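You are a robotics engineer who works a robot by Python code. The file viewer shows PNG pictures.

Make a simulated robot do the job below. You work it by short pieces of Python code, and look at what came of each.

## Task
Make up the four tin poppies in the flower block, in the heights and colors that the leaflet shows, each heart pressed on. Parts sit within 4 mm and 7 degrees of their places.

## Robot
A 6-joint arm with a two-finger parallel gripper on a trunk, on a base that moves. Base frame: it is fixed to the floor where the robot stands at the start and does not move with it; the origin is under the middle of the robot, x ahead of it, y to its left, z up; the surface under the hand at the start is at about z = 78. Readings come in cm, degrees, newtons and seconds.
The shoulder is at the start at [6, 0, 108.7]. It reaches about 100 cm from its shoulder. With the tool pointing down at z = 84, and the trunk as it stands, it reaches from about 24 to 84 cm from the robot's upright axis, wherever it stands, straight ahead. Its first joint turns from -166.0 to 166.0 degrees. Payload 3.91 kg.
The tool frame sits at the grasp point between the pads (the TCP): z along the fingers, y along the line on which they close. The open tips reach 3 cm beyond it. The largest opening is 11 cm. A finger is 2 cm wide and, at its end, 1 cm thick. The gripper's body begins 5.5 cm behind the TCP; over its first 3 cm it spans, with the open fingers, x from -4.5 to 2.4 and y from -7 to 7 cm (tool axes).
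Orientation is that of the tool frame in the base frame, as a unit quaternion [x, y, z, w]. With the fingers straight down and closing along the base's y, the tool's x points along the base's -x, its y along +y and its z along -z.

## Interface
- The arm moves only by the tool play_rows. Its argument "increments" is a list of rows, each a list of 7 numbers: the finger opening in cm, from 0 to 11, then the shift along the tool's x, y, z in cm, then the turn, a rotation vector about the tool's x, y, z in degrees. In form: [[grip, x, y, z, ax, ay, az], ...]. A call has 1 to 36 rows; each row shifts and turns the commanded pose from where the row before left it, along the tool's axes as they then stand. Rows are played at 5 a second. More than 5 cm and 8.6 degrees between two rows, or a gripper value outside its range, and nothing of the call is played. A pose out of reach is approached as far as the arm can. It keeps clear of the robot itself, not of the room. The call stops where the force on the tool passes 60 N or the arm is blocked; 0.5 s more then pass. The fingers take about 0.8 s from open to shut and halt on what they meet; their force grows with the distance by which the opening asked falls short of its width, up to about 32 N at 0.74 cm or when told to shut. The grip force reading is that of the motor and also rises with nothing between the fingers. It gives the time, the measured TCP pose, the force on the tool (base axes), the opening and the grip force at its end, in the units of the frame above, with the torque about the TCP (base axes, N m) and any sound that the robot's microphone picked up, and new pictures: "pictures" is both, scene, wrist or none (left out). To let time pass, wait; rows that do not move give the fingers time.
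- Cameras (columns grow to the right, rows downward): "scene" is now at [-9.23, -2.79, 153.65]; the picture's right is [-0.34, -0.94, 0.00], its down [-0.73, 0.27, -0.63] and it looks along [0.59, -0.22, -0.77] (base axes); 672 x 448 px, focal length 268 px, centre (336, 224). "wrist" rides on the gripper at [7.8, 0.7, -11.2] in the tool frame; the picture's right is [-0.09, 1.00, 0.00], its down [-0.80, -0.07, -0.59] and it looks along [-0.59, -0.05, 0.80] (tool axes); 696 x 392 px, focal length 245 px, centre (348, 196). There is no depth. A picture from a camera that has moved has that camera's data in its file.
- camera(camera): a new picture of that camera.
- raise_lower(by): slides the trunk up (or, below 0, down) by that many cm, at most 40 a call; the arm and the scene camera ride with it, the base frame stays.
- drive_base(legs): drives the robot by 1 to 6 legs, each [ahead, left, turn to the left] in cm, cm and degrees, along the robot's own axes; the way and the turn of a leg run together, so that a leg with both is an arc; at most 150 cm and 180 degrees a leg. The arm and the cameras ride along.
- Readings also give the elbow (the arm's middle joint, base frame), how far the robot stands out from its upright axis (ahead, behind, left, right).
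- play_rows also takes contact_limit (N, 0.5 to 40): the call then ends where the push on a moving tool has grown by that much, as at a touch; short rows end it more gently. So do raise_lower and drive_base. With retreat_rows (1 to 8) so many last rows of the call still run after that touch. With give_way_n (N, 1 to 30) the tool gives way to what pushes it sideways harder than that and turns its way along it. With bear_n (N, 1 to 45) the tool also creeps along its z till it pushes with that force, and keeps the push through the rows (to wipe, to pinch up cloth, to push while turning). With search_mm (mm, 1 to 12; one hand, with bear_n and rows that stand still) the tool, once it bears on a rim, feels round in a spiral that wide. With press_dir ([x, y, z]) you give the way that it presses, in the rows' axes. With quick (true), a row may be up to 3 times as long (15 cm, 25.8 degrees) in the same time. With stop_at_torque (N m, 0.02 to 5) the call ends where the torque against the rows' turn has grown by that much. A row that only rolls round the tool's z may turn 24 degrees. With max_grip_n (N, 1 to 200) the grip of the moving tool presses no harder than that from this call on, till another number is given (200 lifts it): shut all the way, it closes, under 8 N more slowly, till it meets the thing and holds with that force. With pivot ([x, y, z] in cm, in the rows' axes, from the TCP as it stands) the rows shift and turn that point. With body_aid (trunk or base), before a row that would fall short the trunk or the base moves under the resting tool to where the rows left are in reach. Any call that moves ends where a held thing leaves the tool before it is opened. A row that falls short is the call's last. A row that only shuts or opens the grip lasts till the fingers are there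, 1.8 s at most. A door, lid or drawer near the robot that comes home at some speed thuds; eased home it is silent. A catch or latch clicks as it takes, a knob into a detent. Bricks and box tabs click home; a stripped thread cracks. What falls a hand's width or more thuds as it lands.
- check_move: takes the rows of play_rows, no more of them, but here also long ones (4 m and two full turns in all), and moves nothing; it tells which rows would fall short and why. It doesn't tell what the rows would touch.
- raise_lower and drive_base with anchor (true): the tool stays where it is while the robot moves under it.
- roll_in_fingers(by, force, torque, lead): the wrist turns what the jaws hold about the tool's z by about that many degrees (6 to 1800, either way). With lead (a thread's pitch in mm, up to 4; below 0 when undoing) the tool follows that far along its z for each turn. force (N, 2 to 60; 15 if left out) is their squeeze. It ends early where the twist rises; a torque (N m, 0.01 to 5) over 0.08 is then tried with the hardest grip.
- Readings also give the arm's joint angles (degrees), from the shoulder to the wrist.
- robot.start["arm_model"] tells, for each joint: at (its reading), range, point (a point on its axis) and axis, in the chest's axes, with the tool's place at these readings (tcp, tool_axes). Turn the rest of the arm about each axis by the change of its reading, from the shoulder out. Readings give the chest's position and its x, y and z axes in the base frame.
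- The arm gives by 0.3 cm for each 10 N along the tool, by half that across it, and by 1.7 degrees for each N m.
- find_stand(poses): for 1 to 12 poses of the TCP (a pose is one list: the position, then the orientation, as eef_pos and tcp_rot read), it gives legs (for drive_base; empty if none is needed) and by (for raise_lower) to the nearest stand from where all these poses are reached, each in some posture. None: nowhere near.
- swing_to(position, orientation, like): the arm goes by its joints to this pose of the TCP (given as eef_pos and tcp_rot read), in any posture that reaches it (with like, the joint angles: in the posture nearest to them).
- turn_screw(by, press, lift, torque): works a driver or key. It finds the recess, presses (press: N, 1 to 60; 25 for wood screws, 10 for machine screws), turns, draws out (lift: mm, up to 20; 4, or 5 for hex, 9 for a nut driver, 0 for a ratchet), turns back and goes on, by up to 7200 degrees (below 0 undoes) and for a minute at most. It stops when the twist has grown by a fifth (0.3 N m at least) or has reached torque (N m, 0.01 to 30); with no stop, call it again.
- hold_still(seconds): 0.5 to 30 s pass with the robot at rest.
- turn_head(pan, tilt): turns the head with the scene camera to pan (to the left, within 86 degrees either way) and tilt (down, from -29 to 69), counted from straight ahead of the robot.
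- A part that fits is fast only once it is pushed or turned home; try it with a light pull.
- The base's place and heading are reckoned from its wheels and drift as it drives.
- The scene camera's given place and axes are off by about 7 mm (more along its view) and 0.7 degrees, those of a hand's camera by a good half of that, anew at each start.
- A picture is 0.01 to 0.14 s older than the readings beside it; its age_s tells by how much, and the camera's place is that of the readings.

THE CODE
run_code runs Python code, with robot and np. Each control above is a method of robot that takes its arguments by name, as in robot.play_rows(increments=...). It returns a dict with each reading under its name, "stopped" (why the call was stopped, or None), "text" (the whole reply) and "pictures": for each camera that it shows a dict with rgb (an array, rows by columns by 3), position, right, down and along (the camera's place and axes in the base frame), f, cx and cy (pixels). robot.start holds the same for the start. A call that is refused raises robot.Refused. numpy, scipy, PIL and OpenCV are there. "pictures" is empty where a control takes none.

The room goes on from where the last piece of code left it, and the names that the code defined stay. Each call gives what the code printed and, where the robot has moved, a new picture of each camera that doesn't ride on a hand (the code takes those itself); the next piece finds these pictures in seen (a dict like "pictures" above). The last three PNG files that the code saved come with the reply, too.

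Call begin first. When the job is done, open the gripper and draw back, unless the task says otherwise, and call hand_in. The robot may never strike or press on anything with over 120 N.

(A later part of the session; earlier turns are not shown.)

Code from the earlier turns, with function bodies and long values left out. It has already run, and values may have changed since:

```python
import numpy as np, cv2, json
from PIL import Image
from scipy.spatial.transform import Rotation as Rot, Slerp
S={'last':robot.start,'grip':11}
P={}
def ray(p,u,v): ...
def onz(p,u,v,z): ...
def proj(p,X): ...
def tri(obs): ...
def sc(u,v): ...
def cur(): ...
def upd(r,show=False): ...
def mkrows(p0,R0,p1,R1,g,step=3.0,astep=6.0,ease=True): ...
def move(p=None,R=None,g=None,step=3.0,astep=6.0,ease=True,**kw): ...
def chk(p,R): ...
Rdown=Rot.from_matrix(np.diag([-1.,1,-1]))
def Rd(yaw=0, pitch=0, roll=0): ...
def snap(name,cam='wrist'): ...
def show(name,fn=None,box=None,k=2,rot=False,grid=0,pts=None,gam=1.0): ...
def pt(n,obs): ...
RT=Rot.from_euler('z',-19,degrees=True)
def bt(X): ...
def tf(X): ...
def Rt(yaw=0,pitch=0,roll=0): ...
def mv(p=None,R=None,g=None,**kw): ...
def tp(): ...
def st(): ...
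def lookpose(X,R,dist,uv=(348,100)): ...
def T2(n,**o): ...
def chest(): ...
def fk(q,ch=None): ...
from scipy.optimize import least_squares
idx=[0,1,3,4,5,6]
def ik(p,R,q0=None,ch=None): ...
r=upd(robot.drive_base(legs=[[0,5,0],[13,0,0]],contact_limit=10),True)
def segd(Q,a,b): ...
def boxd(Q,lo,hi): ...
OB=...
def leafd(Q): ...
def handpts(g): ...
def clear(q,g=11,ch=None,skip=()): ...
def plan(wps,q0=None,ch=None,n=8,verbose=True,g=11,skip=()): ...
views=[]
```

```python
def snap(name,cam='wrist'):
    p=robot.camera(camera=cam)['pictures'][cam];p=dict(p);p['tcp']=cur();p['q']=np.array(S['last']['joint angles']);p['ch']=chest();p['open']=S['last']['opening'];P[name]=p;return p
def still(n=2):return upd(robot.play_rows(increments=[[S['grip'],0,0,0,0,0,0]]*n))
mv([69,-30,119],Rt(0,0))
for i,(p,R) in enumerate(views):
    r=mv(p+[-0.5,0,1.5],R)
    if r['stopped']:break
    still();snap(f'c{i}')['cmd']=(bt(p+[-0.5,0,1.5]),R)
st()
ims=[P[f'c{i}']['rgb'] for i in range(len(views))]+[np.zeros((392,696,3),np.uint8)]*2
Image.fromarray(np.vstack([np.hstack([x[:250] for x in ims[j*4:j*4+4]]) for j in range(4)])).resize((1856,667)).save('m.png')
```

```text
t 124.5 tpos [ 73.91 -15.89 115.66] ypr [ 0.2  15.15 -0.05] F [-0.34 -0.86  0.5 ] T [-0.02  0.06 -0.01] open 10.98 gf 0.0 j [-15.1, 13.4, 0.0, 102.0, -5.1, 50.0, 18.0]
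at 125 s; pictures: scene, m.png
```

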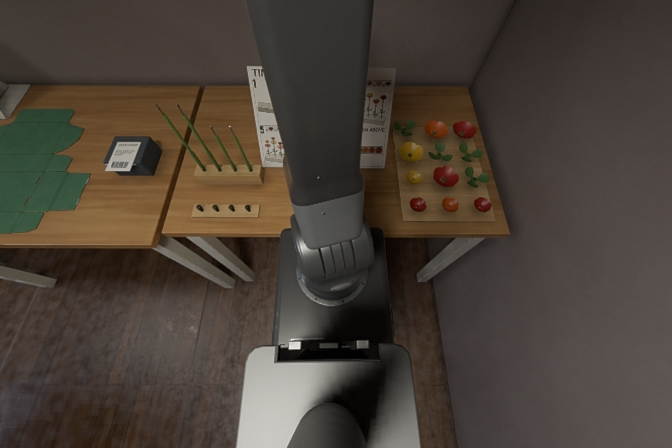

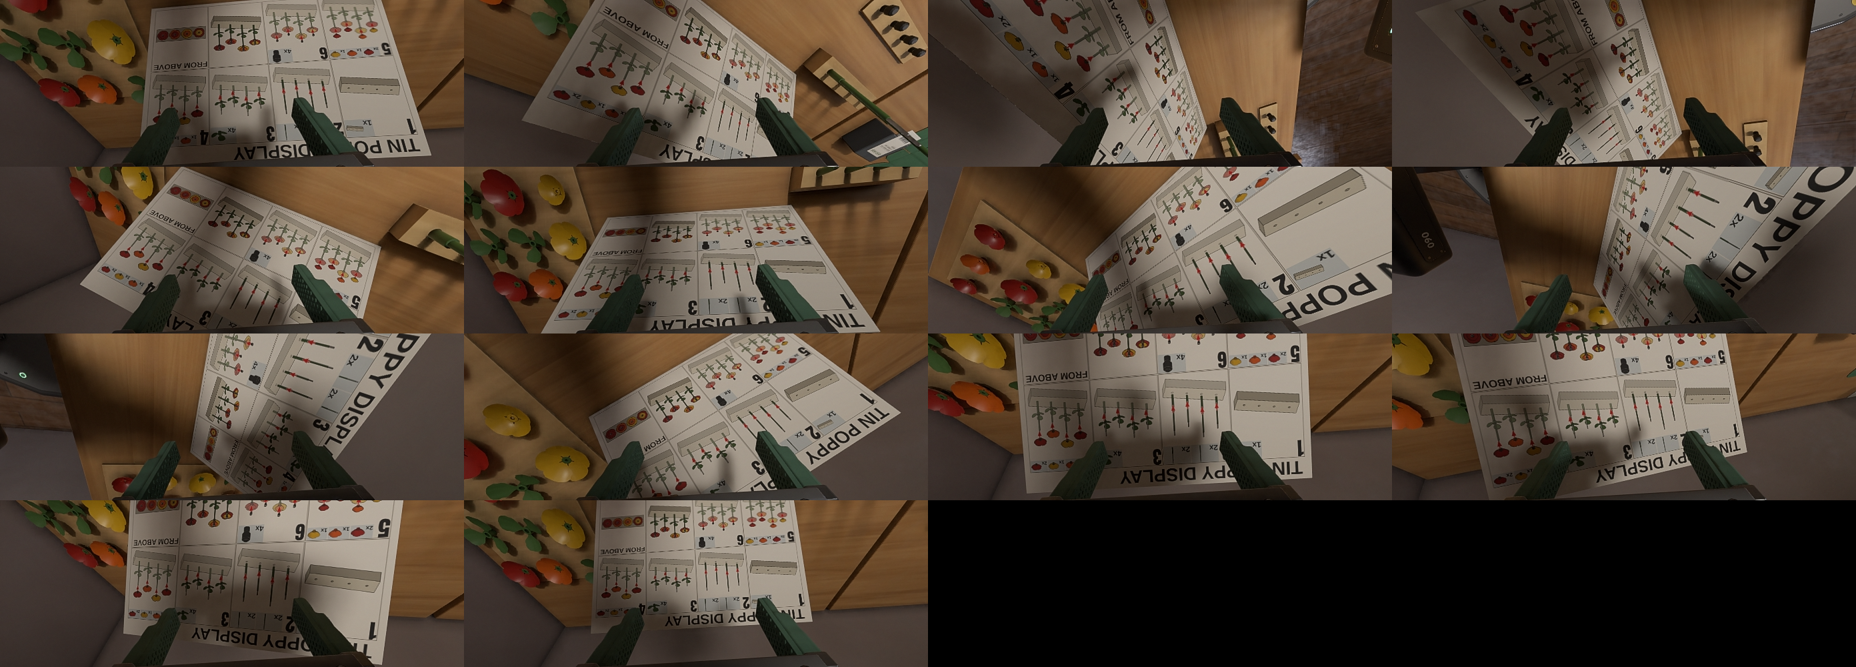

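```python
gm=np.ones((392,696),np.uint8)
for poly in ([(0,392),(130,300),(150,245),(180,240),(215,185),(245,156),(268,156),(276,188),(250,243),(464,228),(432,178),(436,140),(462,140),(490,165),(540,222),(570,235),(590,290),(696,392)],):
    cv2.fillPoly(gm,[np.array(poly,np.int32)],0)
def planewarp(p,o,eu,ev,res=0.06,W=720,H=540):
    U,V=np.meshgrid(np.arange(W)*res,np.arange(H)*res)
    X=o+U[...,None]*eu+V[...,None]*ev
    uv=proj(p,X.reshape(-1,3)).reshape(H,W,2).astype(np.float32)-0.5
    g=cv2.cvtColor(p['rgb'],cv2.COLOR_RGB2GRAY).astype(np.float32)
    im=cv2.remap(np.log(g+8),uv[...,0],uv[...,1],cv2.INTER_CUBIC,borderMode=cv2.BORDER_REPLICATE)
    m=cv2.remap(gm,uv[...,0],uv[...,1],cv2.INTER_NEAREST)
    m[((X-p['position'])@p['along'])<1]=0
    im=cv2.GaussianBlur(im,(0,0),1.5)-cv2.GaussianBlur(im,(0,0),8)
    return im,m,uv+0.5
def match(names,o,eu,ev,sr=28,refs=('c0','c13')):
    Wp={n:planewarp(P[n],o,eu,ev) for n in names};tracks=[];hw=18
    for rn in refs:
        im,m,uv=Wp[rn];me=cv2.erode(m,np.ones((2*hw+9,)*2,np.uint8));me[:60]=0;me[-60:]=0;me[:,:50]=0;me[:,-50:]=0
        for x,y in cv2.goodFeaturesToTrack(im,70,0.03,22,mask=me,blockSize=9)[:,0].astype(int):
            T=im[y-hw:y+hw+1,x-hw:x+hw+1];ob={rn:uv[y,x]}
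            for n in names:
                if n==rn:continue
                i2,m2,uv2=Wp[n];sub=i2[y-hw-sr:y+hw+sr+1,x-hw-sr:x+hw+sr+1]
                if sub.shape!=(2*(hw+sr)+1,)*2:continue
                c=cv2.matchTemplate(sub,T,cv2.TM_CCOEFF_NORMED);_,mx,_,(a,b)=cv2.minMaxLoc(c)
                if mx<0.8 or min(a,b)<1 or max(a,b)>2*sr-1:continue
                xx,yy=x+a-sr,y+b-sr
                if m2[yy-hw:yy+hw+1,xx-hw:xx+hw+1].min()==0:continue
                dx=0.5*(c[b,a-1]-c[b,a+1])/(c[b,a-1]-2*mx+c[b,a+1]);dy=0.5*(c[b-1,a]-c[b+1,a])/(c[b-1,a]-2*mx+c[b+1,a])
                ob[n]=np.array([cv2.getRectSubPix(np.ascontiguousarray(uv2[...,k]),(1,1),(float(xx+dx),float(yy+dy)))[0,0] for k in(0,1)])
            if len(ob)>=4:tracks.append((o+eu*x*0.06+ev*y*0.06,ob))
    return tracks,Wp
names=[f'c{i}' for i in range(14)]
o=bt([87.6,5.5,104.8]);eu=bt([0,-1,0]);ev=bt([71-87.6,0,78.8-104.8]);ev/=np.linalg.norm(ev)
tracks,Wp=match(names,o,eu,ev)
print(len(tracks),{n:sum(n in t[1] for t in tracks) for n in names})
Image.fromarray(np.vstack([np.hstack([np.clip(128+300*Wp[n][0]*Wp[n][1],0,255).astype(np.uint8) for n in names[j*4:j*4+4]]) for j in range(3)])).resize((1440,810)).save('m.png')
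```

```text
135 {'c0': 123, 'c1': 102, 'c2': 103, 'c3': 109, 'c4': 99, 'c5': 114, 'c6': 94, 'c7': 82, 'c8': 89, 'c9': 109, 'c10': 86, 'c11': 95, 'c12': 96, 'c13': 134}
at 125 s; pictures: m.png
```

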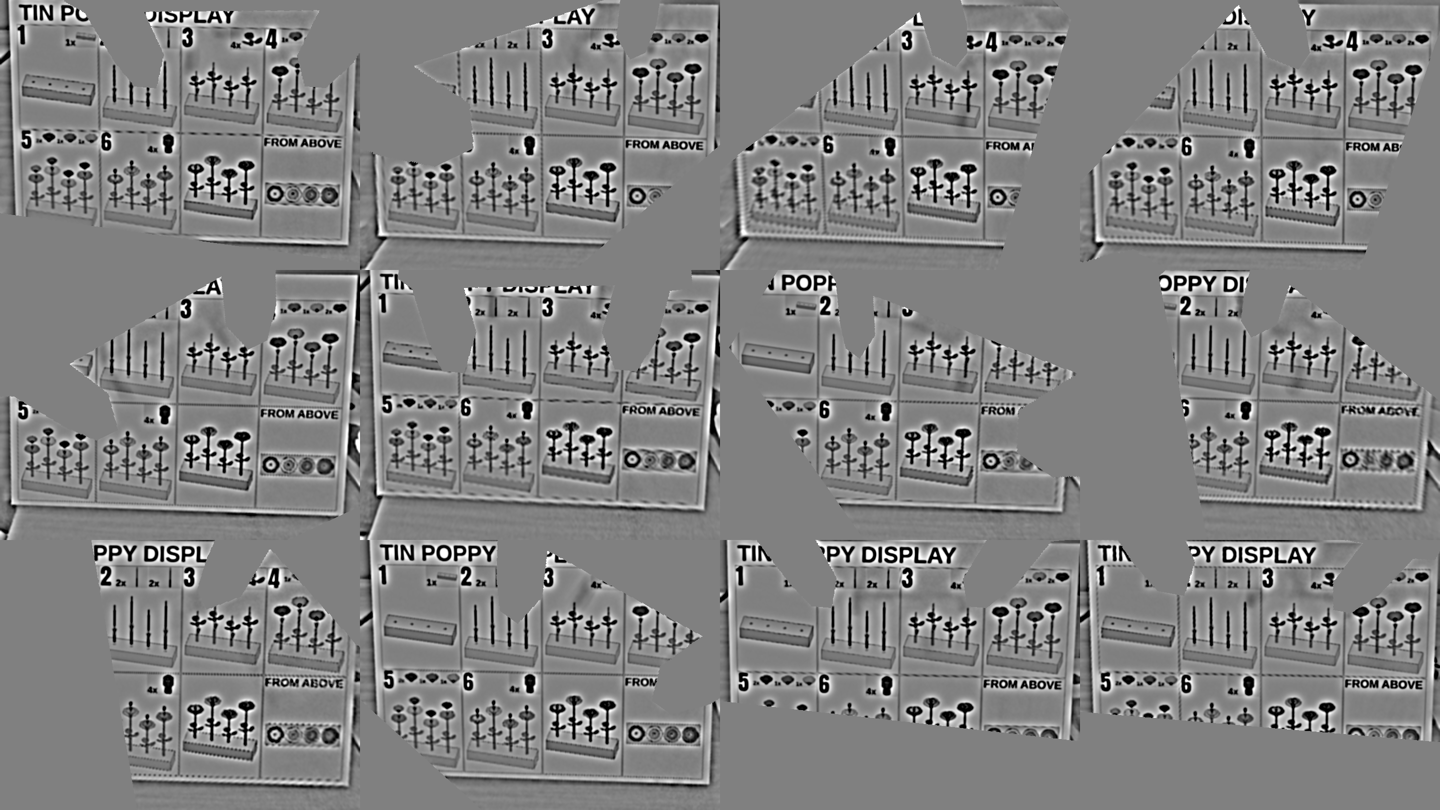

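```python
from scipy.sparse import lil_matrix
def camR(p):return Rot.from_matrix(np.array([p['right'],p['down'],p['along']]).T)
def BA(tracks,names,sp=0.1,sa=0.1,intr=True):
    nv=len(names);N=len(tracks)
    vi=[];ti=[];ob=[]
    for j,(X,o_) in enumerate(tracks):
        for n,uv in o_.items():vi.append(names.index(n));ti.append(j);ob.append(uv)
    vi=np.array(vi);ti=np.array(ti);ob=np.array(ob)
    C0=np.array([P[n]['position'] for n in names]);R0=Rot.concatenate([camR(P[n]) for n in names])
    def unpack(x):return x[:6],x[6:10],x[10:10+6*nv].reshape(nv,6),x[10+6*nv:].reshape(N,3)
    def f(x):
        he,K,d,X=unpack(x)
        C=C0+R0.apply(he[:3])+d[:,:3];R=Rot.from_rotvec(np.radians(d[:,3:]))*R0*Rot.from_rotvec(np.radians(he[3:]))
        Y=R[vi].inv().apply(X[ti]-C[vi]);xy=Y[:,:2]/Y[:,2:];r2=(xy**2).sum(1,keepdims=True)
        e=(245.4+K[0])*xy*(1+K[3]*r2)+[348+K[1],196+K[2]]-ob
        return np.r_[e.ravel()/0.15,(d[:,:3]/sp).ravel()*.3,(d[:,3:]/sa).ravel()*.3,K/([3,3,3,.1] if intr else [1e-3,1e-3,1e-3,1e-6])]
    x0=np.r_[np.zeros(10+6*nv),np.array([t[0] for t in tracks]).ravel()]
    x=x0
    for it in range(12):
        r0=f(x);J=np.zeros((len(r0),len(x)))
        for k in range(10+6*nv):
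            xx=x.copy();xx[k]+=1e-5;J[:,k]=(f(xx)-r0)/1e-5
        for k in range(3):
            xx=x.copy();xx[10+6*nv+k::3]+=1e-5;dd=(f(xx)-r0)/1e-5
            for c in(0,1):J[2*np.arange(len(ti))+c,10+6*nv+3*ti+k]=dd[2*np.arange(len(ti))+c]
        w=np.ones(len(r0));m=2*len(ti);w[:m]=1/np.sqrt(1+(r0[:m]/(2 if it>3 else 20))**2)
        H=(J*w[:,None]).T@(J*w[:,None]);x=x-np.linalg.solve(H+1e-6*np.eye(len(x)),(J*w[:,None]).T@(r0*w))
    he,K,d,X=unpack(x);e=f(x)[:2*len(ti)]*0.15
    print('med px',np.median(np.abs(e)),'he',np.round(he,3).tolist(),'K',np.round(K,4).tolist(),'sd',np.round(np.sqrt(np.diag(np.linalg.inv(H))[:10])*.3,3).tolist())
    return he,K,d,X
he,K,d,X=BA(tracks,names);print(np.round(d,3));print(d.std(0))
he2,K2,d2,X2=BA(tracks,names,intr=False);print(d2.std(0))
```

```text
med px 0.021820986090290262 he [-0.176, -0.231, 0.041, -0.074, -0.181, -0.074] K [-0.0805, -0.1249, -0.0923, -0.0003] sd [0.044, 0.086, 0.174, 0.043, 0.067, 0.083, 0.089, 0.049, 0.066, 0.0]
[[-0.07  0.01 -0.02  0.01 -0.04 -0.04]
 [ 0.03  0.01 -0.06  0.01 -0.04  0.02]
 [ 0.06  0.01  0.03 -0.06  0.01 -0.03]
 [ 0.05  0.03 -0.04 -0.02  0.07  0.06]
 [-0.17 -0.01  0.07  0.04  0.06  0.07]
 [ 0.02  0.04  0.04 -0.    0.03 -0.01]
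 [-0.08  0.03  0.03 -0.04  0.05  0.02]
 [ 0.   -0.07  0.09  0.06 -0.01  0.05]
 [ 0.02 -0.03 -0.05 -0.04 -0.04 -0.05]
 [-0.04 -0.11  0.07  0.04  0.1  -0.03]
 [ 0.05  0.   -0.07 -0.05 -0.03 -0.03]
 [-0.01  0.04 -0.01 -0.05 -0.03 -0.09]
 [ 0.11  0.08 -0.08  0.05 -0.07 -0.04]
 [ 0.02 -0.05  0.01  0.02 -0.03  0.09]]
[0.07 0.05 0.05 0.04 0.05 0.05]
med px 0.021943880392854 he [-0.172, -0.23, 0.065, -0.076, -0.166, -0.068] K [0.0, -0.0, -0.0, -0.0] sd [0.043, 0.086, 0.174, 0.041, 0.067, 0.082, 0.0, 0.0, 0.0, 0.0]
[0.07 0.05 0.05 0.04 0.05 0.05]
at 125 s; pictures: none, as the robot has not moved
```

```python
he,d=he2,d2
ws=[k for k,p in P.items() if 'tcp' in p]
cT=np.mean([P[k]['tcp'][1].inv().apply(P[k]['position']-P[k]['tcp'][0]) for k in ws],0)
cR=Rot.concatenate([P[k]['tcp'][1].inv()*camR(P[k]) for k in ws]).mean()
print('nominal',cT,np.degrees(cR.as_rotvec()))
CT=cT+cR.apply(he[:3]);CR=cR*Rot.from_rotvec(np.radians(he[3:]));print('true',CT)
E={'tcp':[],'fk':[],'cmd':[]}
for i,n in enumerate(names):
    p=P[n];C=p['position']+camR(p).apply(he[:3])+d[i,:3];R=Rot.from_rotvec(np.radians(d[i,3:]))*camR(p)*Rot.from_rotvec(np.radians(he[3:]))
    Rtool=R*CR.inv();T=C-Rtool.apply(CT)
    for k,(a,b) in dict(tcp=p['tcp'],fk=fk(p['q'],p['ch'])[:2],cmd=p['cmd']).items():E[k].append(np.r_[a-T,np.degrees((b*Rtool.inv()).as_rotvec())])
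for k in E:print(k,np.mean(E[k],0),np.std(E[k],0))
def toolcam():
    M=CR.as_matrix();return dict(position=CT,right=M[:,0],down=M[:,1],along=M[:,2],f=245.4,cx=348.,cy=196.)
tc=toolcam()
pts_=[proj(tc,[x,s_*5.49,z]) for x in(-1,1) for s_ in(-1,1) for z in(3,0,-3)]
a=show('c13',box=(190,135,290,255),k=7,pts=pts_,gam=0.6,grid=10);b=show('c13',box=(425,135,525,255),k=7,pts=pts_,gam=0.6,grid=10)
Image.fromarray(np.hstack([a,b])).save('c13.png')
```

```text
nominal [  7.82   0.7  -11.03] [-27.62 -30.16  91.48]
true [  7.98   0.54 -10.84]
tcp [-0.05  0.04 -0.    0.01  0.02  0.01] [0.08 0.05 0.06 0.06 0.05 0.07]
fk [-0.08  0.07  0.08 -0.01 -0.05  0.03] [0.05 0.06 0.03 0.03 0.04 0.04]
cmd [-0.06  0.03 -0.01 -0.    0.03  0.01] [0.11 0.08 0.11 0.23 0.2  0.21]
at 125 s; pictures: c13.png
```

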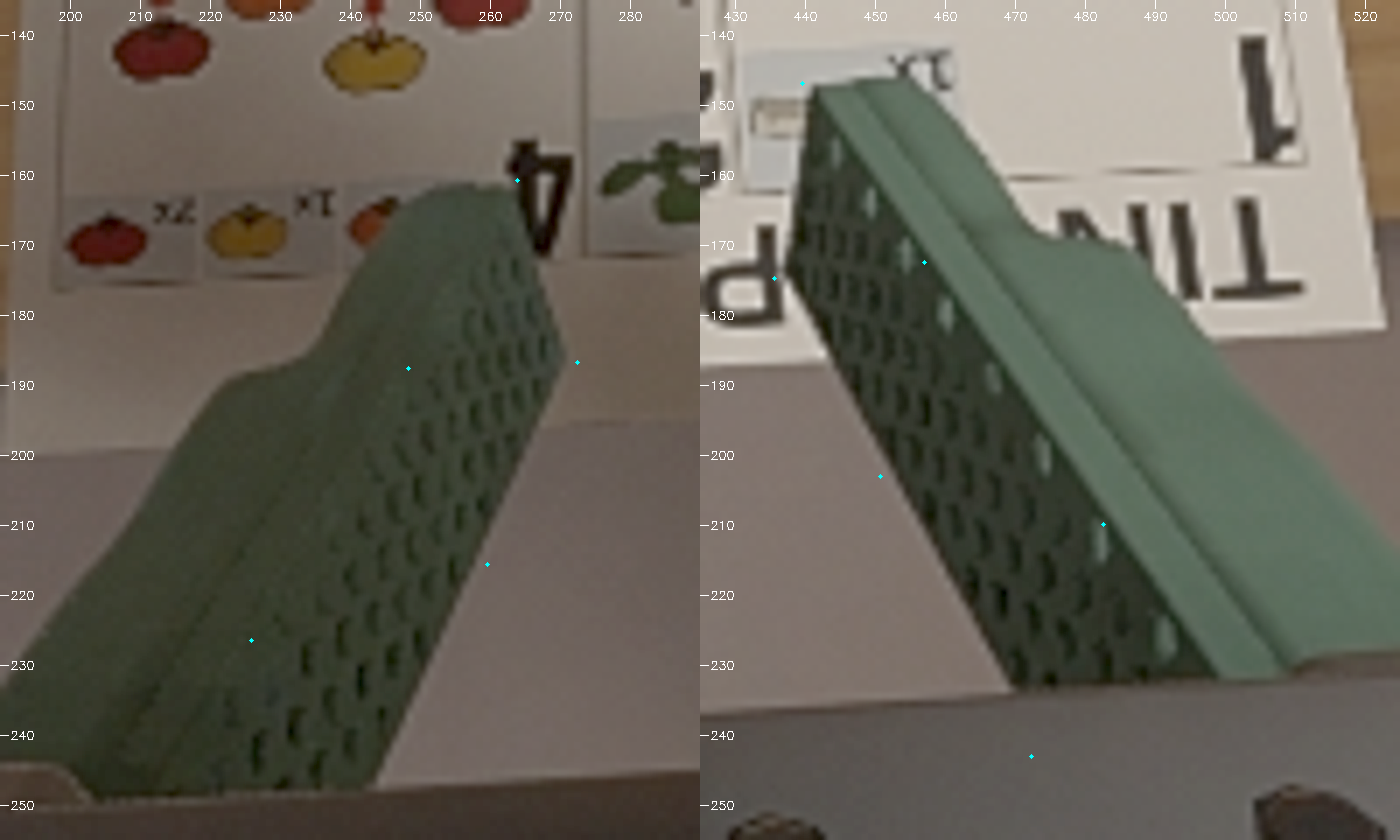

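```python
CH=np.array([P[n]['ch'][0] for n in names]);print(CH.mean(0),CH.std(0))
CHR=Rot.from_matrix(np.array([P[n]['ch'][1] for n in names]));print(np.degrees((CHR*CHR.mean().inv()).as_rotvec()).std(0))
chm=(CH.mean(0),CHR.mean().as_matrix())
E2=[];Ec=[]
for i,n in enumerate(names):
    p=P[n];C=p['position']+camR(p).apply(he[:3])+d[i,:3];R=Rot.from_rotvec(np.radians(d[i,3:]))*camR(p)*Rot.from_rotvec(np.radians(he[3:]))
    Rtool=R*CR.inv();T=C-Rtool.apply(CT)
    a,b=fk(p['q'],chm)[:2];E2.append(np.r_[a-T,np.degrees((b*Rtool.inv()).as_rotvec())])
    b=camR(p)*cR.inv();a=p['position']-b.apply(cT);Ec.append(np.r_[a-T,np.degrees((b*Rtool.inv()).as_rotvec())])
E2=np.array(E2);Ec=np.array(Ec);print(np.round(E2,3).tolist());print(E2.mean(0),E2.std(0).round(3).tolist(),Ec.std(0).round(3).tolist())
F=0.55*E2+0.3*Ec+0.15*np.array(E['tcp']);print(F.std(0).round(3).tolist())
```

```text
[ 18.7  -26.75 111.98] [0.06 0.05 0.03]
[0.01 0.01 0.  ]
[[-0.107, 0.097, 0.083, -0.031, -0.04, 0.05], [-0.121, 0.108, 0.108, -0.033, -0.04, 0.07], [-0.06, 0.129, 0.105, -0.045, -0.099, 0.089], [-0.014, 0.098, 0.056, 0.018, -0.018, 0.049], [-0.102, -0.031, 0.1, 0.06, -0.082, -0.033], [-0.135, 0.112, 0.13, 0.025, -0.142, 0.02], [-0.103, 0.02, 0.07, -0.014, -0.078, -0.027], [-0.148, 0.071, 0.078, 0.003, -0.005, 0.082], [-0.011, 0.064, 0.065, -0.033, 0.026, 0.062], [-0.057, 0.15, 0.113, -0.097, -0.121, 0.01], [-0.064, 0.059, 0.055, 0.015, -0.024, -0.013], [-0.065, 0.104, 0.071, 0.006, -0.001, 0.009], [-0.086, 0.014, 0.116, 0.008, -0.065, 0.027], [-0.069, 0.03, 0.023, 0.022, 0.028, -0.005]]
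[-0.08  0.07  0.08 -0.01 -0.05  0.03] [0.039, 0.049, 0.028, 0.037, 0.051, 0.038] [0.07, 0.044, 0.049, 0.037, 0.046, 0.053]
[0.032, 0.037, 0.024, 0.027, 0.039, 0.031]
at 125 s; pictures: none, as the robot has not moved
```

```python
FKB=E2.mean(0);CHS=[P[n]['ch'] for n in names]
def chm_():
    c=chest()
    if np.linalg.norm(c[0]-np.mean([x[0] for x in CHS],0))>0.35:print('chest moved',c[0]);CHS.clear()
    if not CHS or np.any(CHS[-1][0]!=c[0]):CHS.append(c)
    return np.mean([x[0] for x in CHS],0),Rot.from_matrix(np.array([x[1] for x in CHS])).mean().as_matrix()
def best(pic=None):
    a,b=fk(S['last']['joint angles'],chm_())[:2];a=a-FKB[:3];b=Rot.from_rotvec(-np.radians(FKB[3:]))*b
    t,R=cur();t=t-np.mean(E['tcp'],0)[:3]
    if pic is None:ps,Rs,w_=[a,t],[b,R],[.72,.28]
    else:
        Rc=camR(pic)*cR.inv();ps,Rs,w_=[a,t,pic['position']-Rc.apply(cT)],[b,R,Rc],[.55,.15,.3]
    return np.average(ps,0,w_),Rot.concatenate(Rs).mean(weights=w_)
def snap(name,cam='wrist',n=1):
    p=dict(robot.camera(camera=cam)['pictures'][cam])
    if n>1:p['rgb']=np.mean([p['rgb']]+[robot.camera(camera=cam)['pictures'][cam]['rgb'] for _ in range(n-1)],0).round().astype(np.uint8)
    if cam=='wrist':
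        T,R=best(p);p['raw']=(p['position'],camR(p));p['T']=T;p['R']=R;M=(R*CR).as_matrix()
        p.update(position=T+R.apply(CT),right=M[:,0],down=M[:,1],along=M[:,2],open=S['last']['opening'])
    P[name]=p;return p
def move(p=None,R=None,g=None,step=3.0,astep=6.0,ease=True,hold=2,**kw):
    p0,R0=best()
    p=p0 if p is None else np.array(p,float);R=R0 if R is None else R
    if g is not None:S['grip']=g
    rows=mkrows(p0,R0,p,R,S['grip'],step,astep,ease)+[[S['grip'],0,0,0,0,0,0]]*hold
    for i in range(0,len(rows),36):
        r=upd(robot.play_rows(increments=rows[i:i+36],**kw))
        if r.get('stopped'):break
    return r
def tp():return tf(best()[0])
def ypr(R):
    e=(RT.inv()*R*Rdown.inv()).as_euler('ZYX',degrees=True);return np.array([e[0],-e[1],e[2]])
def st():
    l=S['last'];p,R=best()
    print('t',l['t'],'tpos',tf(p),'ypr',ypr(R),'F',tf(l['force']),'T',tf(l['torque']),'open',l['opening'],'gf',l['gripper_force'],'j',l['joint angles'])
    for ln in l['text'].split('\n'):
        if any(k in ln.lower() for k in('sound','click','thud','heard')):print(ln)
def pj(p,X):return proj(p,bt(X))
def top(n,c,z,half=3,res=0.01,gam=0.7):
    # ortho view on plane z, table frame: up = forward, right = -lat
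    p=P[n];N=int(2*half/res);a=(np.arange(N)-(N-1)/2)*res
    X=np.stack([c[0]-a[:,None]+0*a[None],c[1]-a[None]+0*a[:,None],np.full((N,N),z)],-1)
    uv=pj(p,X.reshape(-1,3)).reshape(N,N,2).astype(np.float32)-0.5
    im=cv2.remap(p['rgb'],uv[...,0],uv[...,1],cv2.INTER_CUBIC)
    return (255*(im/255.)**gam).astype(np.uint8),X
Rv=Rt(0,0)
wps=[([84,-15,119],Rv),([100,-28,112],Rv),([101,-28,101],Rv),([101,-15,101],Rv),([101,-2,101],Rv),([101,-2,112],Rv)]
plan(wps)
```

```text
[ 84. -15. 119.] err 0.00 dq 4 q [-11.  30.  72.   0.  78.  12.] clear 11.5 leaflet
[100. -28. 112.] err 0.00 dq 6 q [ 2. 55. 40.  0. 85. -2.] clear 8.0 backwall
[101. -28. 101.] err 0.00 dq 2 q [ 2. 62. 44.  0. 74. -2.] clear 7.0 backwall
[101. -15. 101.] err 0.00 dq 1 q [-9. 62. 45.  0. 73.  9.] clear 7.0 backwall
[101.  -2. 101.] err 0.00 dq 1 q [-19.  65.  39.   0.  76.  19.] clear 7.0 backwall
[101.  -2. 112.] err 0.00 dq 2 q [-19.  60.  31.   0.  89.  19.] clear 7.0 backwall
at 125 s; pictures: none, as the robot has not moved
```

```python
for i,(p,R) in enumerate(wps):
    mv(p,R)
    if i>=1:snap(f'k{i}',n=2);st()
H0=np.array([[100.3,-1.75],[100.3,-10.75],[100.25,-19.75],[100.2,-28.78]])
rows=[np.hstack([top(f'k{i}',h,84.5,half=1.75)[0] for h in H0]) for i in(2,3,4)]
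Image.fromarray(np.vstack(rows)).save('m.png');show('k3',gam=0.7)
```

```text
t 129.7 tpos [ 99.96 -28.04 112.08] ypr [ 0.27 -0.07 -0.12] F [ 0.48 -0.47  0.  ] T [ 0.06 -0.02 -0.01] open 10.98 gf 0.1 j [2.2, 55.0, 0.0, 39.9, -0.1, 85.1, -2.2]
t 131.6 tpos [100.98 -28.12 100.91] ypr [-0.25 -0.11 -0.09] F [-0.07  0.19  0.1 ] T [ 0.01 -0.03 -0.03] open 10.98 gf 0.0 j [2.2, 62.1, 0.0, 44.3, -0.1, 73.6, -1.6]
t 133.7 tpos [100.95 -14.93 100.96] ypr [-0.25 -0.17 -0.1 ] F [ 0.67 -0.4  -0.3 ] T [ 0.01  0.01 -0.01] open 10.98 gf 0.0 j [-8.8, 61.5, 0.0, 45.5, -0.1, 73.1, 9.4]
t 135.8 tpos [101.01  -1.9  101.03] ypr [0.22 0.23 0.29] F [ 0.15  0.48 -0.3 ] T [-0.01 -0.    0.  ] open 10.98 gf 0.1 j [-19.1, 64.2, 0.0, 39.7, 0.2, 75.7, 19.1]
t 138.0 tpos [101.07  -2.05 111.95] ypr [-0.3   0.2  -0.23] F [-0.19  0.25  0.2 ] T [ 0.   -0.01  0.02] open 10.98 gf 0.1 j [-19.1, 59.3, 0.0, 31.8, -0.3, 88.7, 19.7]
at 138 s; pictures: scene, m.png, k3.png
```

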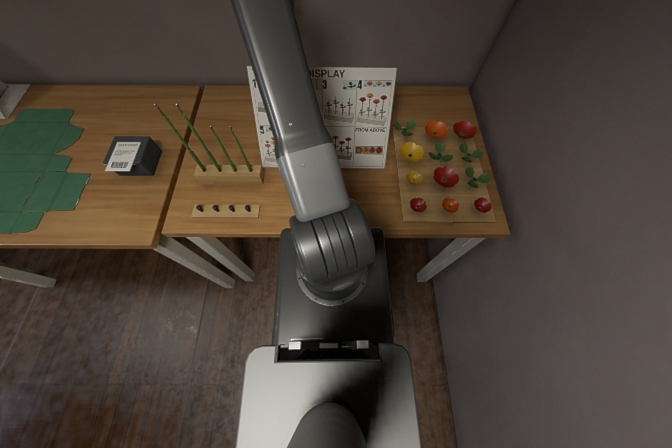

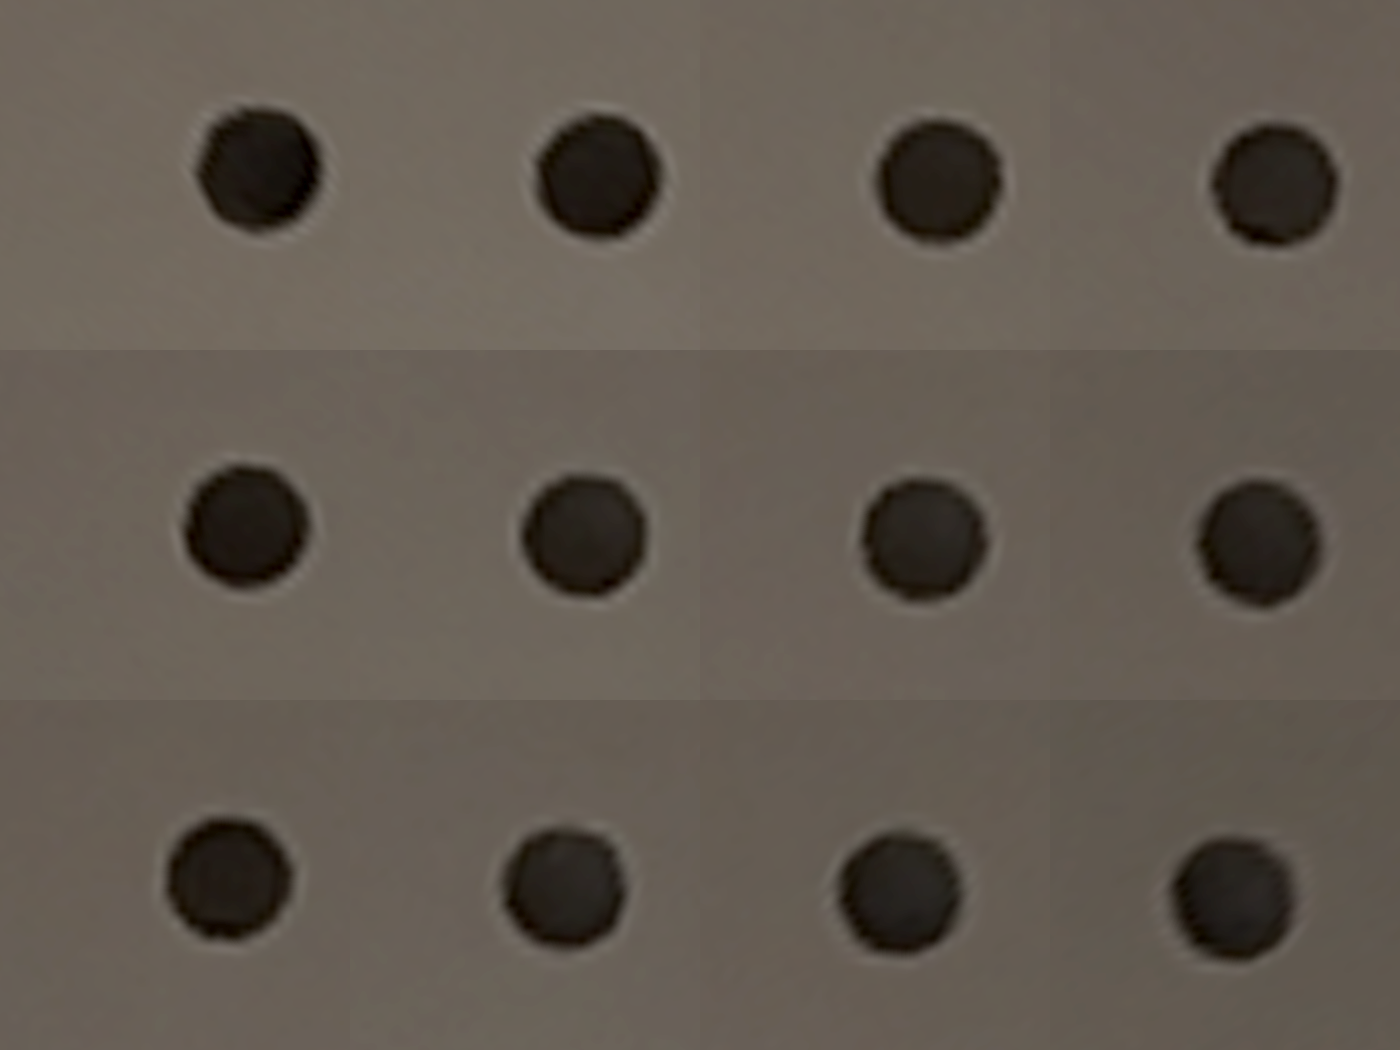

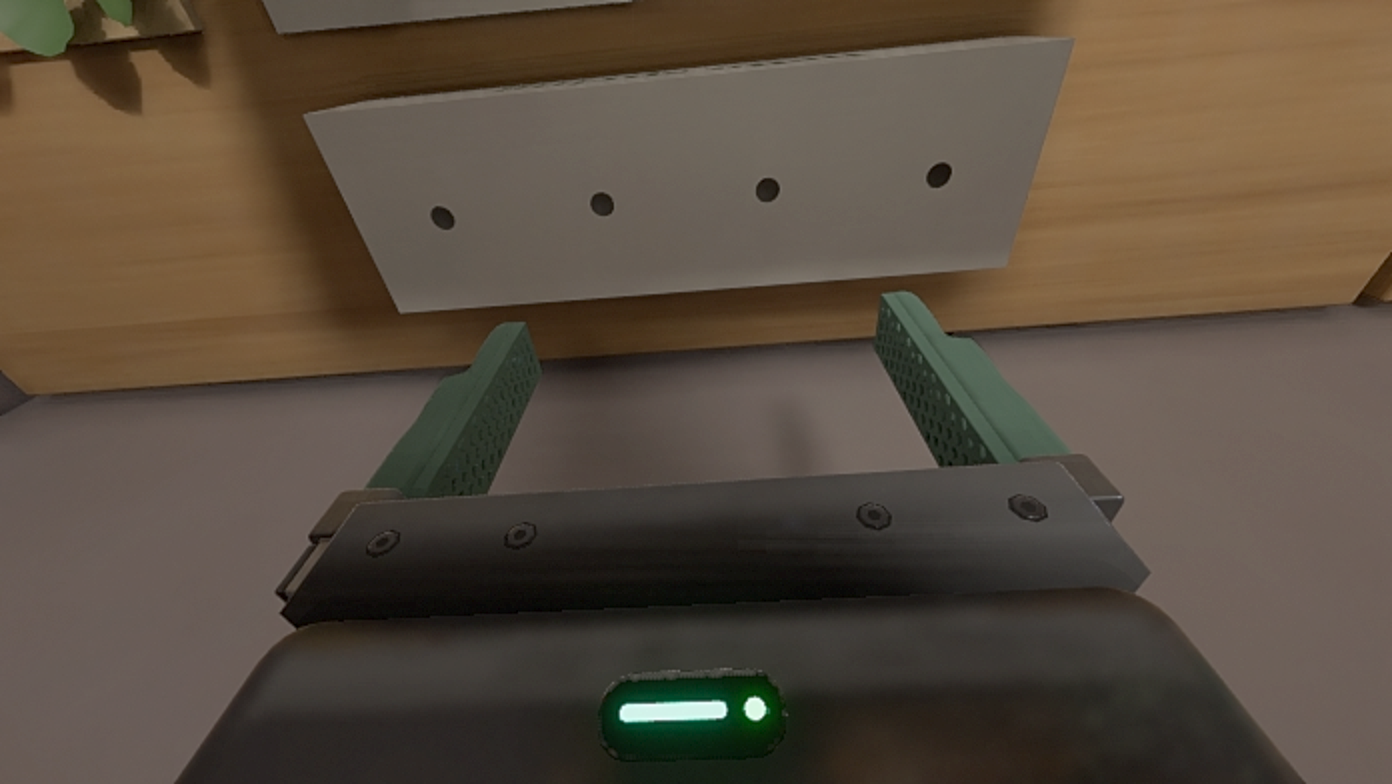

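```python
def darkblob(n,c,z,half=1.6):
    im,X=top(n,c,z,half,gam=1);g=im.astype(float).mean(2);bg=np.median(g);lo=np.percentile(g,5)
    m=g<(bg+lo)/2;k,lab,stt,cen=cv2.connectedComponentsWithStats(m.astype(np.uint8));j=1+np.argmax(stt[1:,4])
    return X[lab==j].mean(0),2*np.sqrt(stt[j,4]/np.pi)*0.01
def triT(lst):
    X,e=tri([(P[n],*pj(P[n],Y)) for n,Y in lst]);return tf(X),np.array(e)
HOLE=[]
for h in H0:
    L=[(f'k{i}',darkblob(f'k{i}',h+[0,-0.6],84.5)) for i in(1,2,3,4,5)]
    X,e=triT([(n,b[0]) for n,b in L]);HOLE.append(X);print(X,e.ravel(),[round(b[1],2) for n,b in L])
HOLE=np.array(HOLE);print(np.diff(HOLE,axis=0))
wps=[([80,-2,122],Rv),([58,0,118],Rt(0,0)),([56,5,108],Rt(20,25)),([55,16,108],Rt(0,30)),([55,30,108],Rt(-10,30))]
plan(wps)
```

```text
[100.39  -2.3   84.16] [-0.1  0.1  0.1 -0.6  0.1  0.2 -0.   0.4  0.  -0.1] [np.float64(1.23), np.float64(1.24), np.float64(1.24), np.float64(1.25), np.float64(1.23)]
[100.3  -11.29  84.14] [-0.1  0.1  0.1 -0.7  0.2  0.1 -0.1  0.4  0.  -0. ] [np.float64(1.23), np.float64(1.25), np.float64(1.24), np.float64(1.24), np.float64(1.23)]
[100.21 -20.3   84.11] [-0.1  0.   0.  -0.7  0.2  0.1 -0.   0.5  0.   0. ] [np.float64(1.24), np.float64(1.25), np.float64(1.25), np.float64(1.24), np.float64(1.24)]
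[100.12 -29.31  84.09] [-0.   0.  -0.1 -0.7  0.3  0.   0.   0.6  0.   0.1] [np.float64(1.25), np.float64(1.26), np.float64(1.25), np.float64(1.24), np.float64(1.23)]
[[-0.09 -8.99 -0.02]
 [-0.09 -9.   -0.03]
 [-0.09 -9.02 -0.02]]
[ 80.  -2. 122.] err 0.00 dq 7 q [-27.  27.  71.   0.  82.  27.] clear 9.1 leaflet
[ 58.   0. 118.] err 0.00 dq 5 q [-48.   5. 104.  -0.  71.  49.] clear 4.2 rack
[ 56.   5. 108.] err 0.00 dq 12 q [-64.  11. 130. -42.  27.  80.] clear 4.8 rack
[ 55.  16. 108.] err 0.00 dq 6 q [-78.  25. 114. -45.  44. 112.] clear 4.1 rack
[ 55.  30. 108.] err 0.00 dq 4 q [-82.  40.  86. -35.  60. 112.] clear 5.3 rack
at 138 s; pictures: none, as the robot has not moved
```

```python
for i,(p,R) in enumerate(wps):
    mv(p+np.array([0,0,2 if i>1 else 0]),R)
    if i>=2:snap(f'r{i}',n=2);st();show(f'r{i}',box=(150,0,600,260),k=3,gam=0.7,grid=20)
```

```text
t 146.2 tpos [ 55.86   5.02 109.96] ypr [20.12 24.86 -0.11] F [-0.25 -0.19 -0.4 ] T [ 0.01  0.   -0.01] open 10.98 gf 0.0 j [-65.6, 8.5, 0.0, 127.2, -35.5, 31.4, 74.3]
t 148.7 tpos [ 55.11  15.83 110.04] ypr [ 0.31 30.37 -0.12] F [-0.79 -0.17  0.3 ] T [ 0.03  0.01 -0.04] open 10.98 gf 0.0 j [-77.7, 22.4, 0.0, 112.5, -42.7, 46.8, 108.1]
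t 150.8 tpos [ 55.06  29.97 110.01] ypr [-10.25  29.75   0.15] F [-0.92  0.21  0.1 ] T [ 0.03 -0.02 -0.02] open 10.98 gf 0.0 j [-81.7, 38.4, 0.0, 84.9, -34.1, 62.4, 109.9]
at 151 s; pictures: scene, r2.png, r3.png, r4.png
```

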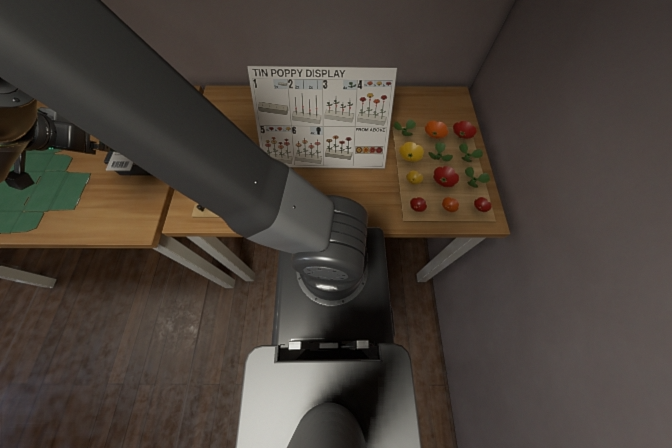

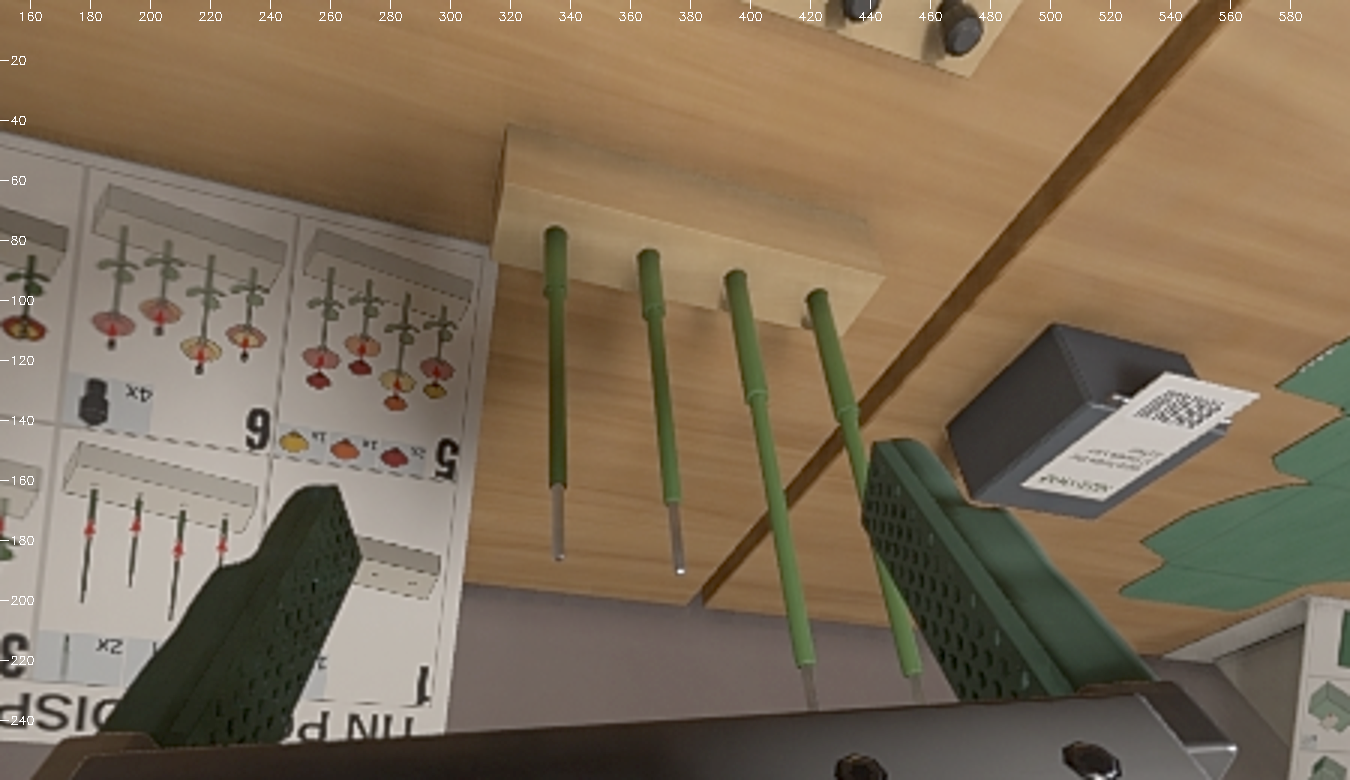

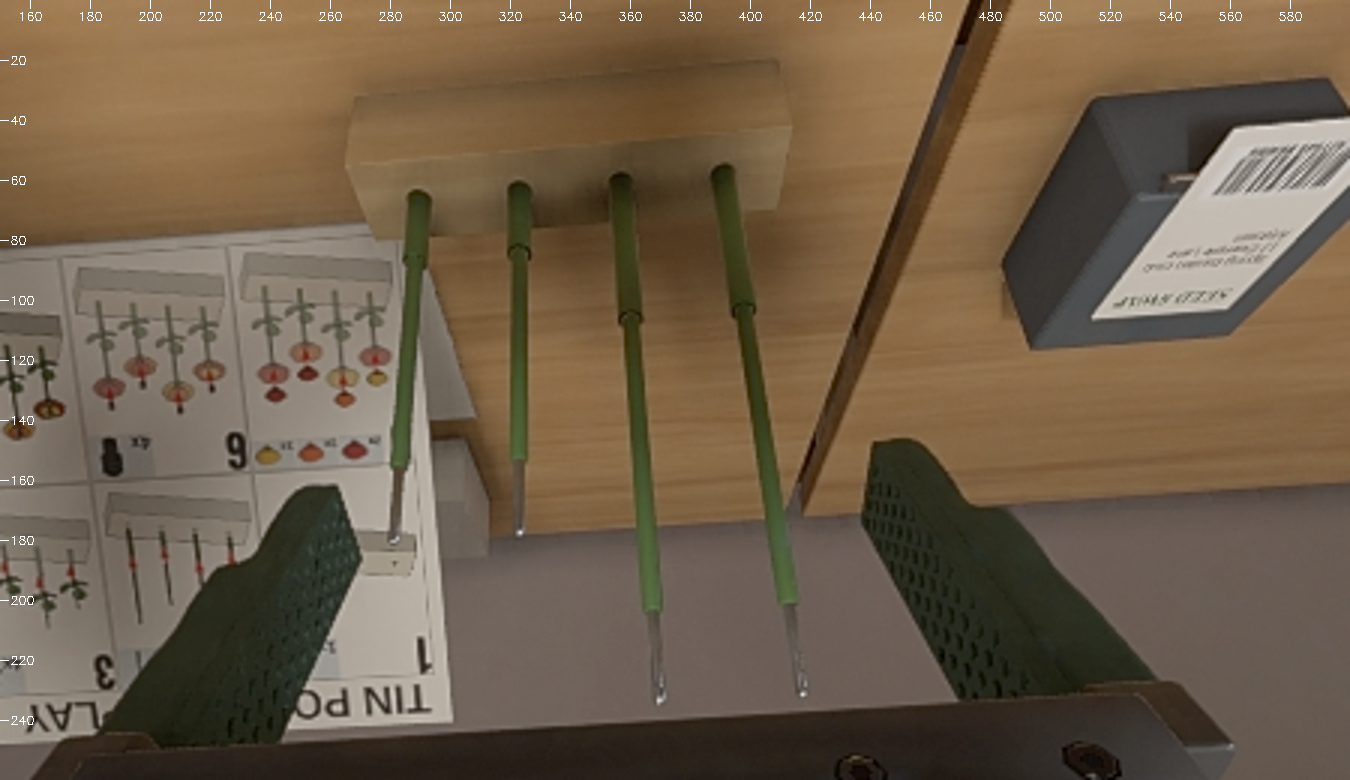

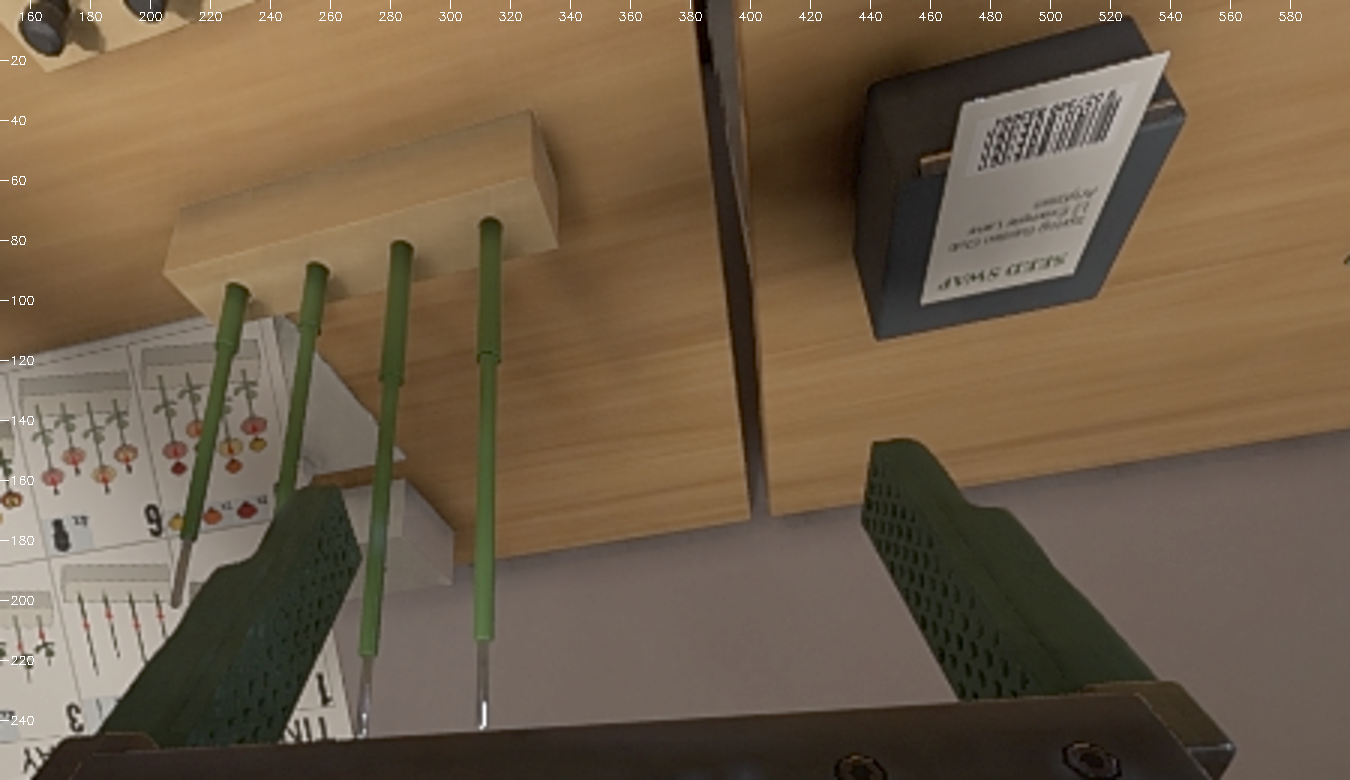

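```python
def T3(n,k=3,off=(150,0),**o):
    X,e=tri([(P[a],off[0]+u/k,off[1]+v/k) for a,(u,v) in o.items()]);print(n,tf(X),np.array(e).ravel());return tf(X)
A={}
A[0]=[T3('s0 base',r2=(818,297),r3=(723,173),r4=(490,225)),T3('sh',r2=(848,411),r3=(743,309),r4=(488,356)),T3('top',r2=(911,671),r3=(788,599),r4=(484,636))]
A[1]=[T3('s1 base',r2=(735,277),r3=(621,181),r4=(401,248)),T3('sh',r2=(756,396),r3=(630,317),r4=(392,380)),T3('top',r2=(805,660),r3=(652,607),r4=(368,652))]
A[2]=[T3('s2 base',r2=(648,257),r3=(519,190),r4=(317,270)),T3('sh',r2=(654,312),r3=(519,253),r4=(309,329)),T3('top',r2=(673,499),r3=(518,457)),T3('tip',r2=(680,572),r3=(520,534))]
A[3]=[T3('s3 base',r2=(555,235),r3=(419,198),r4=(237,290)),T3('sh',r2=(556,292),r3=(415,260),r4=(226,347)),T3('top',r2=(558,483),r3=(399,465),r4=(189,537)),T3('tip',r2=(559,557),r3=(394,541),r4=(176,604))]
def sample(img,uv):
    uv=np.asarray(uv,np.float32)-0.5;sh=uv.shape[:-1];uv=uv.reshape(-1,sh[-1],2)
    o=cv2.remap(img.astype(np.float32),uv[...,0],uv[...,1],cv2.INTER_LINEAR);return o.reshape(sh+o.shape[2:])
def band(p,a,b,ts,wid=1.1):
    # centre of green band along the 3D segment a-b (frame of p); returns pixel centres & widths(cm)
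    rgb=p['rgb'].astype(np.float32);gr=(rgb[...,1]-rgb[...,0])/(rgb.sum(2)+20);out=[]
    for t in ts:
        X=a+(b-a)*t;n=np.cross(b-a,X-p['position']);n/=np.linalg.norm(n);s_=np.linspace(-wid,wid,89)
        uv=proj(p,X+s_[:,None]*n)
        if uv.min()<1 or uv[:,1].max()>390 or uv[:,0].max()>694:continue
        g=sample(gr,uv[None])[0];hi=np.percentile(g,85);lo=max(g[:6].mean(),g[-6:].mean())
        if hi-lo<0.04:continue
        m=np.where(g>(hi+lo)/2)[0]
        if m[0]==0 or m[-1]==88:continue
        c=(s_[m[0]]+s_[m[-1]])/2;out.append((t,proj(p,X+c*n),s_[m[-1]]-s_[m[0]],c))
    return out
def fitstem(views,a,b,ts=np.linspace(.05,.95,25),it=2,verbose=True):
    a=np.array(a,float);b=np.array(b,float)
    for _ in range(it):
        M=[];y=[];W=[]
        for n in views:
            p=P[n];A_,B_=bt(a),bt(b)
            for t,uv,w_,c in band(p,A_,B_,ts):
                if p.get('open',11)>10 and not gm[int(uv[1]),int(uv[0])]:continue
                X=A_+(B_-A_)*t;nn=np.cross(B_-A_,X-p['position']);nn=tf(nn/np.linalg.norm(nn))
                M.append([nn[0]*(1-t),nn[1]*(1-t),nn[0]*t,nn[1]*t]);y.append(c);W.append((t,w_))
        M=np.array(M);y=np.array(y);x=least_squares(lambda x:M@x-y,np.zeros(4),loss='soft_l1',f_scale=0.03).x
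        a[:2]+=x[:2];b[:2]+=x[2:]
    if verbose:print('a',a,'b',b,'tilt',np.degrees((b-a)[:2]/(b-a)[2]),'res %.3f n %d'%(np.median(np.abs(M@x-y)),len(y)))
    return a,b,np.array(W)
RS={}
for i in range(4):
    a,b,W=fitstem(['r2','r3','r4'],A[i][0],A[i][2]);RS[i]=(a,b);print(np.median(W[W[:,0]<.2,1]),np.median(W[W[:,0]>.5,1]))
```

```text
s0 base [68.16 22.05 82.98] [ 0.  -0.  -0.1 -0.1  0.1  0.1]
sh [68.2  22.03 91.44] [-0.2  0.7  0.  -0.7 -0.1 -0.1]
top [ 68.38  22.04 105.3 ] [ 0.1  0.1 -0.2 -0.   0.1 -0. ]
s1 base [68.17 17.04 82.89] [ 0.2  0.2 -0.4  0.   0.1 -0.2]
sh [68.3  17.02 91.4 ] [-0.   0.5 -0.1  0.2 -0.2 -0.7]
top [ 68.25  17.03 105.32] [ 0.   0.5 -0.1 -0.1 -0.  -0.4]
s2 base [68.14 12.03 82.89] [ 0.1  0.2 -0.2  0.1  0.  -0.2]
sh [68.16 12.04 87.03] [ 0.   0.4 -0.1 -0.1 -0.  -0.2]
top [68.14 12.02 98.37] [-0.   0.2 -0.  -0.2]
tip [ 68.3   12.08 101.84] [ 0.   0.2 -0.1 -0.3]
s3 base [68.09  7.03 82.87] [ 0.1  0.2 -0.2  0.1  0.  -0.3]
sh [68.13  7.06 86.96] [ 0.1 -0.1 -0.2  0.1  0.1  0. ]
top [68.18  7.04 98.34] [-0.   0.3  0.   0.1 -0.1 -0.3]
tip [ 68.22   7.06 101.81] [-0.   0.1  0.  -0.2 -0.   0.1]
a [68.22 22.08 82.98] b [ 68.28  22.04 105.3 ] tilt [ 0.14 -0.11] res 0.012 n 64
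0.875 0.7000000000000001
a [68.2  17.11 82.89] b [ 68.23  17.04 105.32] tilt [ 0.06 -0.16] res 0.012 n 73
0.8625 0.6625000000000001
a [68.13 12.08 82.89] b [68.18 12.06 98.37] tilt [ 0.21 -0.08] res 0.012 n 71
0.8750000000000001 0.6
a [68.12  7.1  82.87] b [68.13  7.09 98.34] tilt [ 0.05 -0.04] res 0.013 n 75
0.875 0.5875000000000001
at 151 s; pictures: none, as the robot has not moved
```

```python
def settle(p,R=None,tol=0.05,atol=0.12,n=3,**kw):
    p=np.array(p,float)
    for i in range(n):
        T,Rc=best();R_=Rc if R is None else R
        if np.linalg.norm(tf(T)-p)<tol and np.degrees((R_*Rc.inv()).magnitude())<atol:break
        mv(p,R_,**kw)
def axis_at(ab,z):
    a,b=ab;return a+(b-a)*(z-a[2])/(b[2]-a[2])
mv([55,22,118],Rt(0,10),g=3.0)
g0=axis_at(RS[3],97.3)
mv([g0[0],g0[1],117],Rv);mv([g0[0],g0[1],106],Rv);settle([g0[0],g0[1],106],Rv);st()
snap('g0');show('g0',box=(230,40,480,260),k=4,gam=0.7,pts=[pj(P['g0'],axis_at(RS[3],z)) for z in(83,87,98.35,101.8)])
```

```text
t 159.9 tpos [ 68.13   7.04 106.01] ypr [ 0.1  -0.11  0.14] F [-0.44  0.06  0.1 ] T [ 0.   -0.01 -0.01] open 2.97 gf 0.0 j [-44.4, 30.4, 0.0, 95.1, 0.2, 54.4, 44.5]
at 160 s; pictures: scene, g0.png
```

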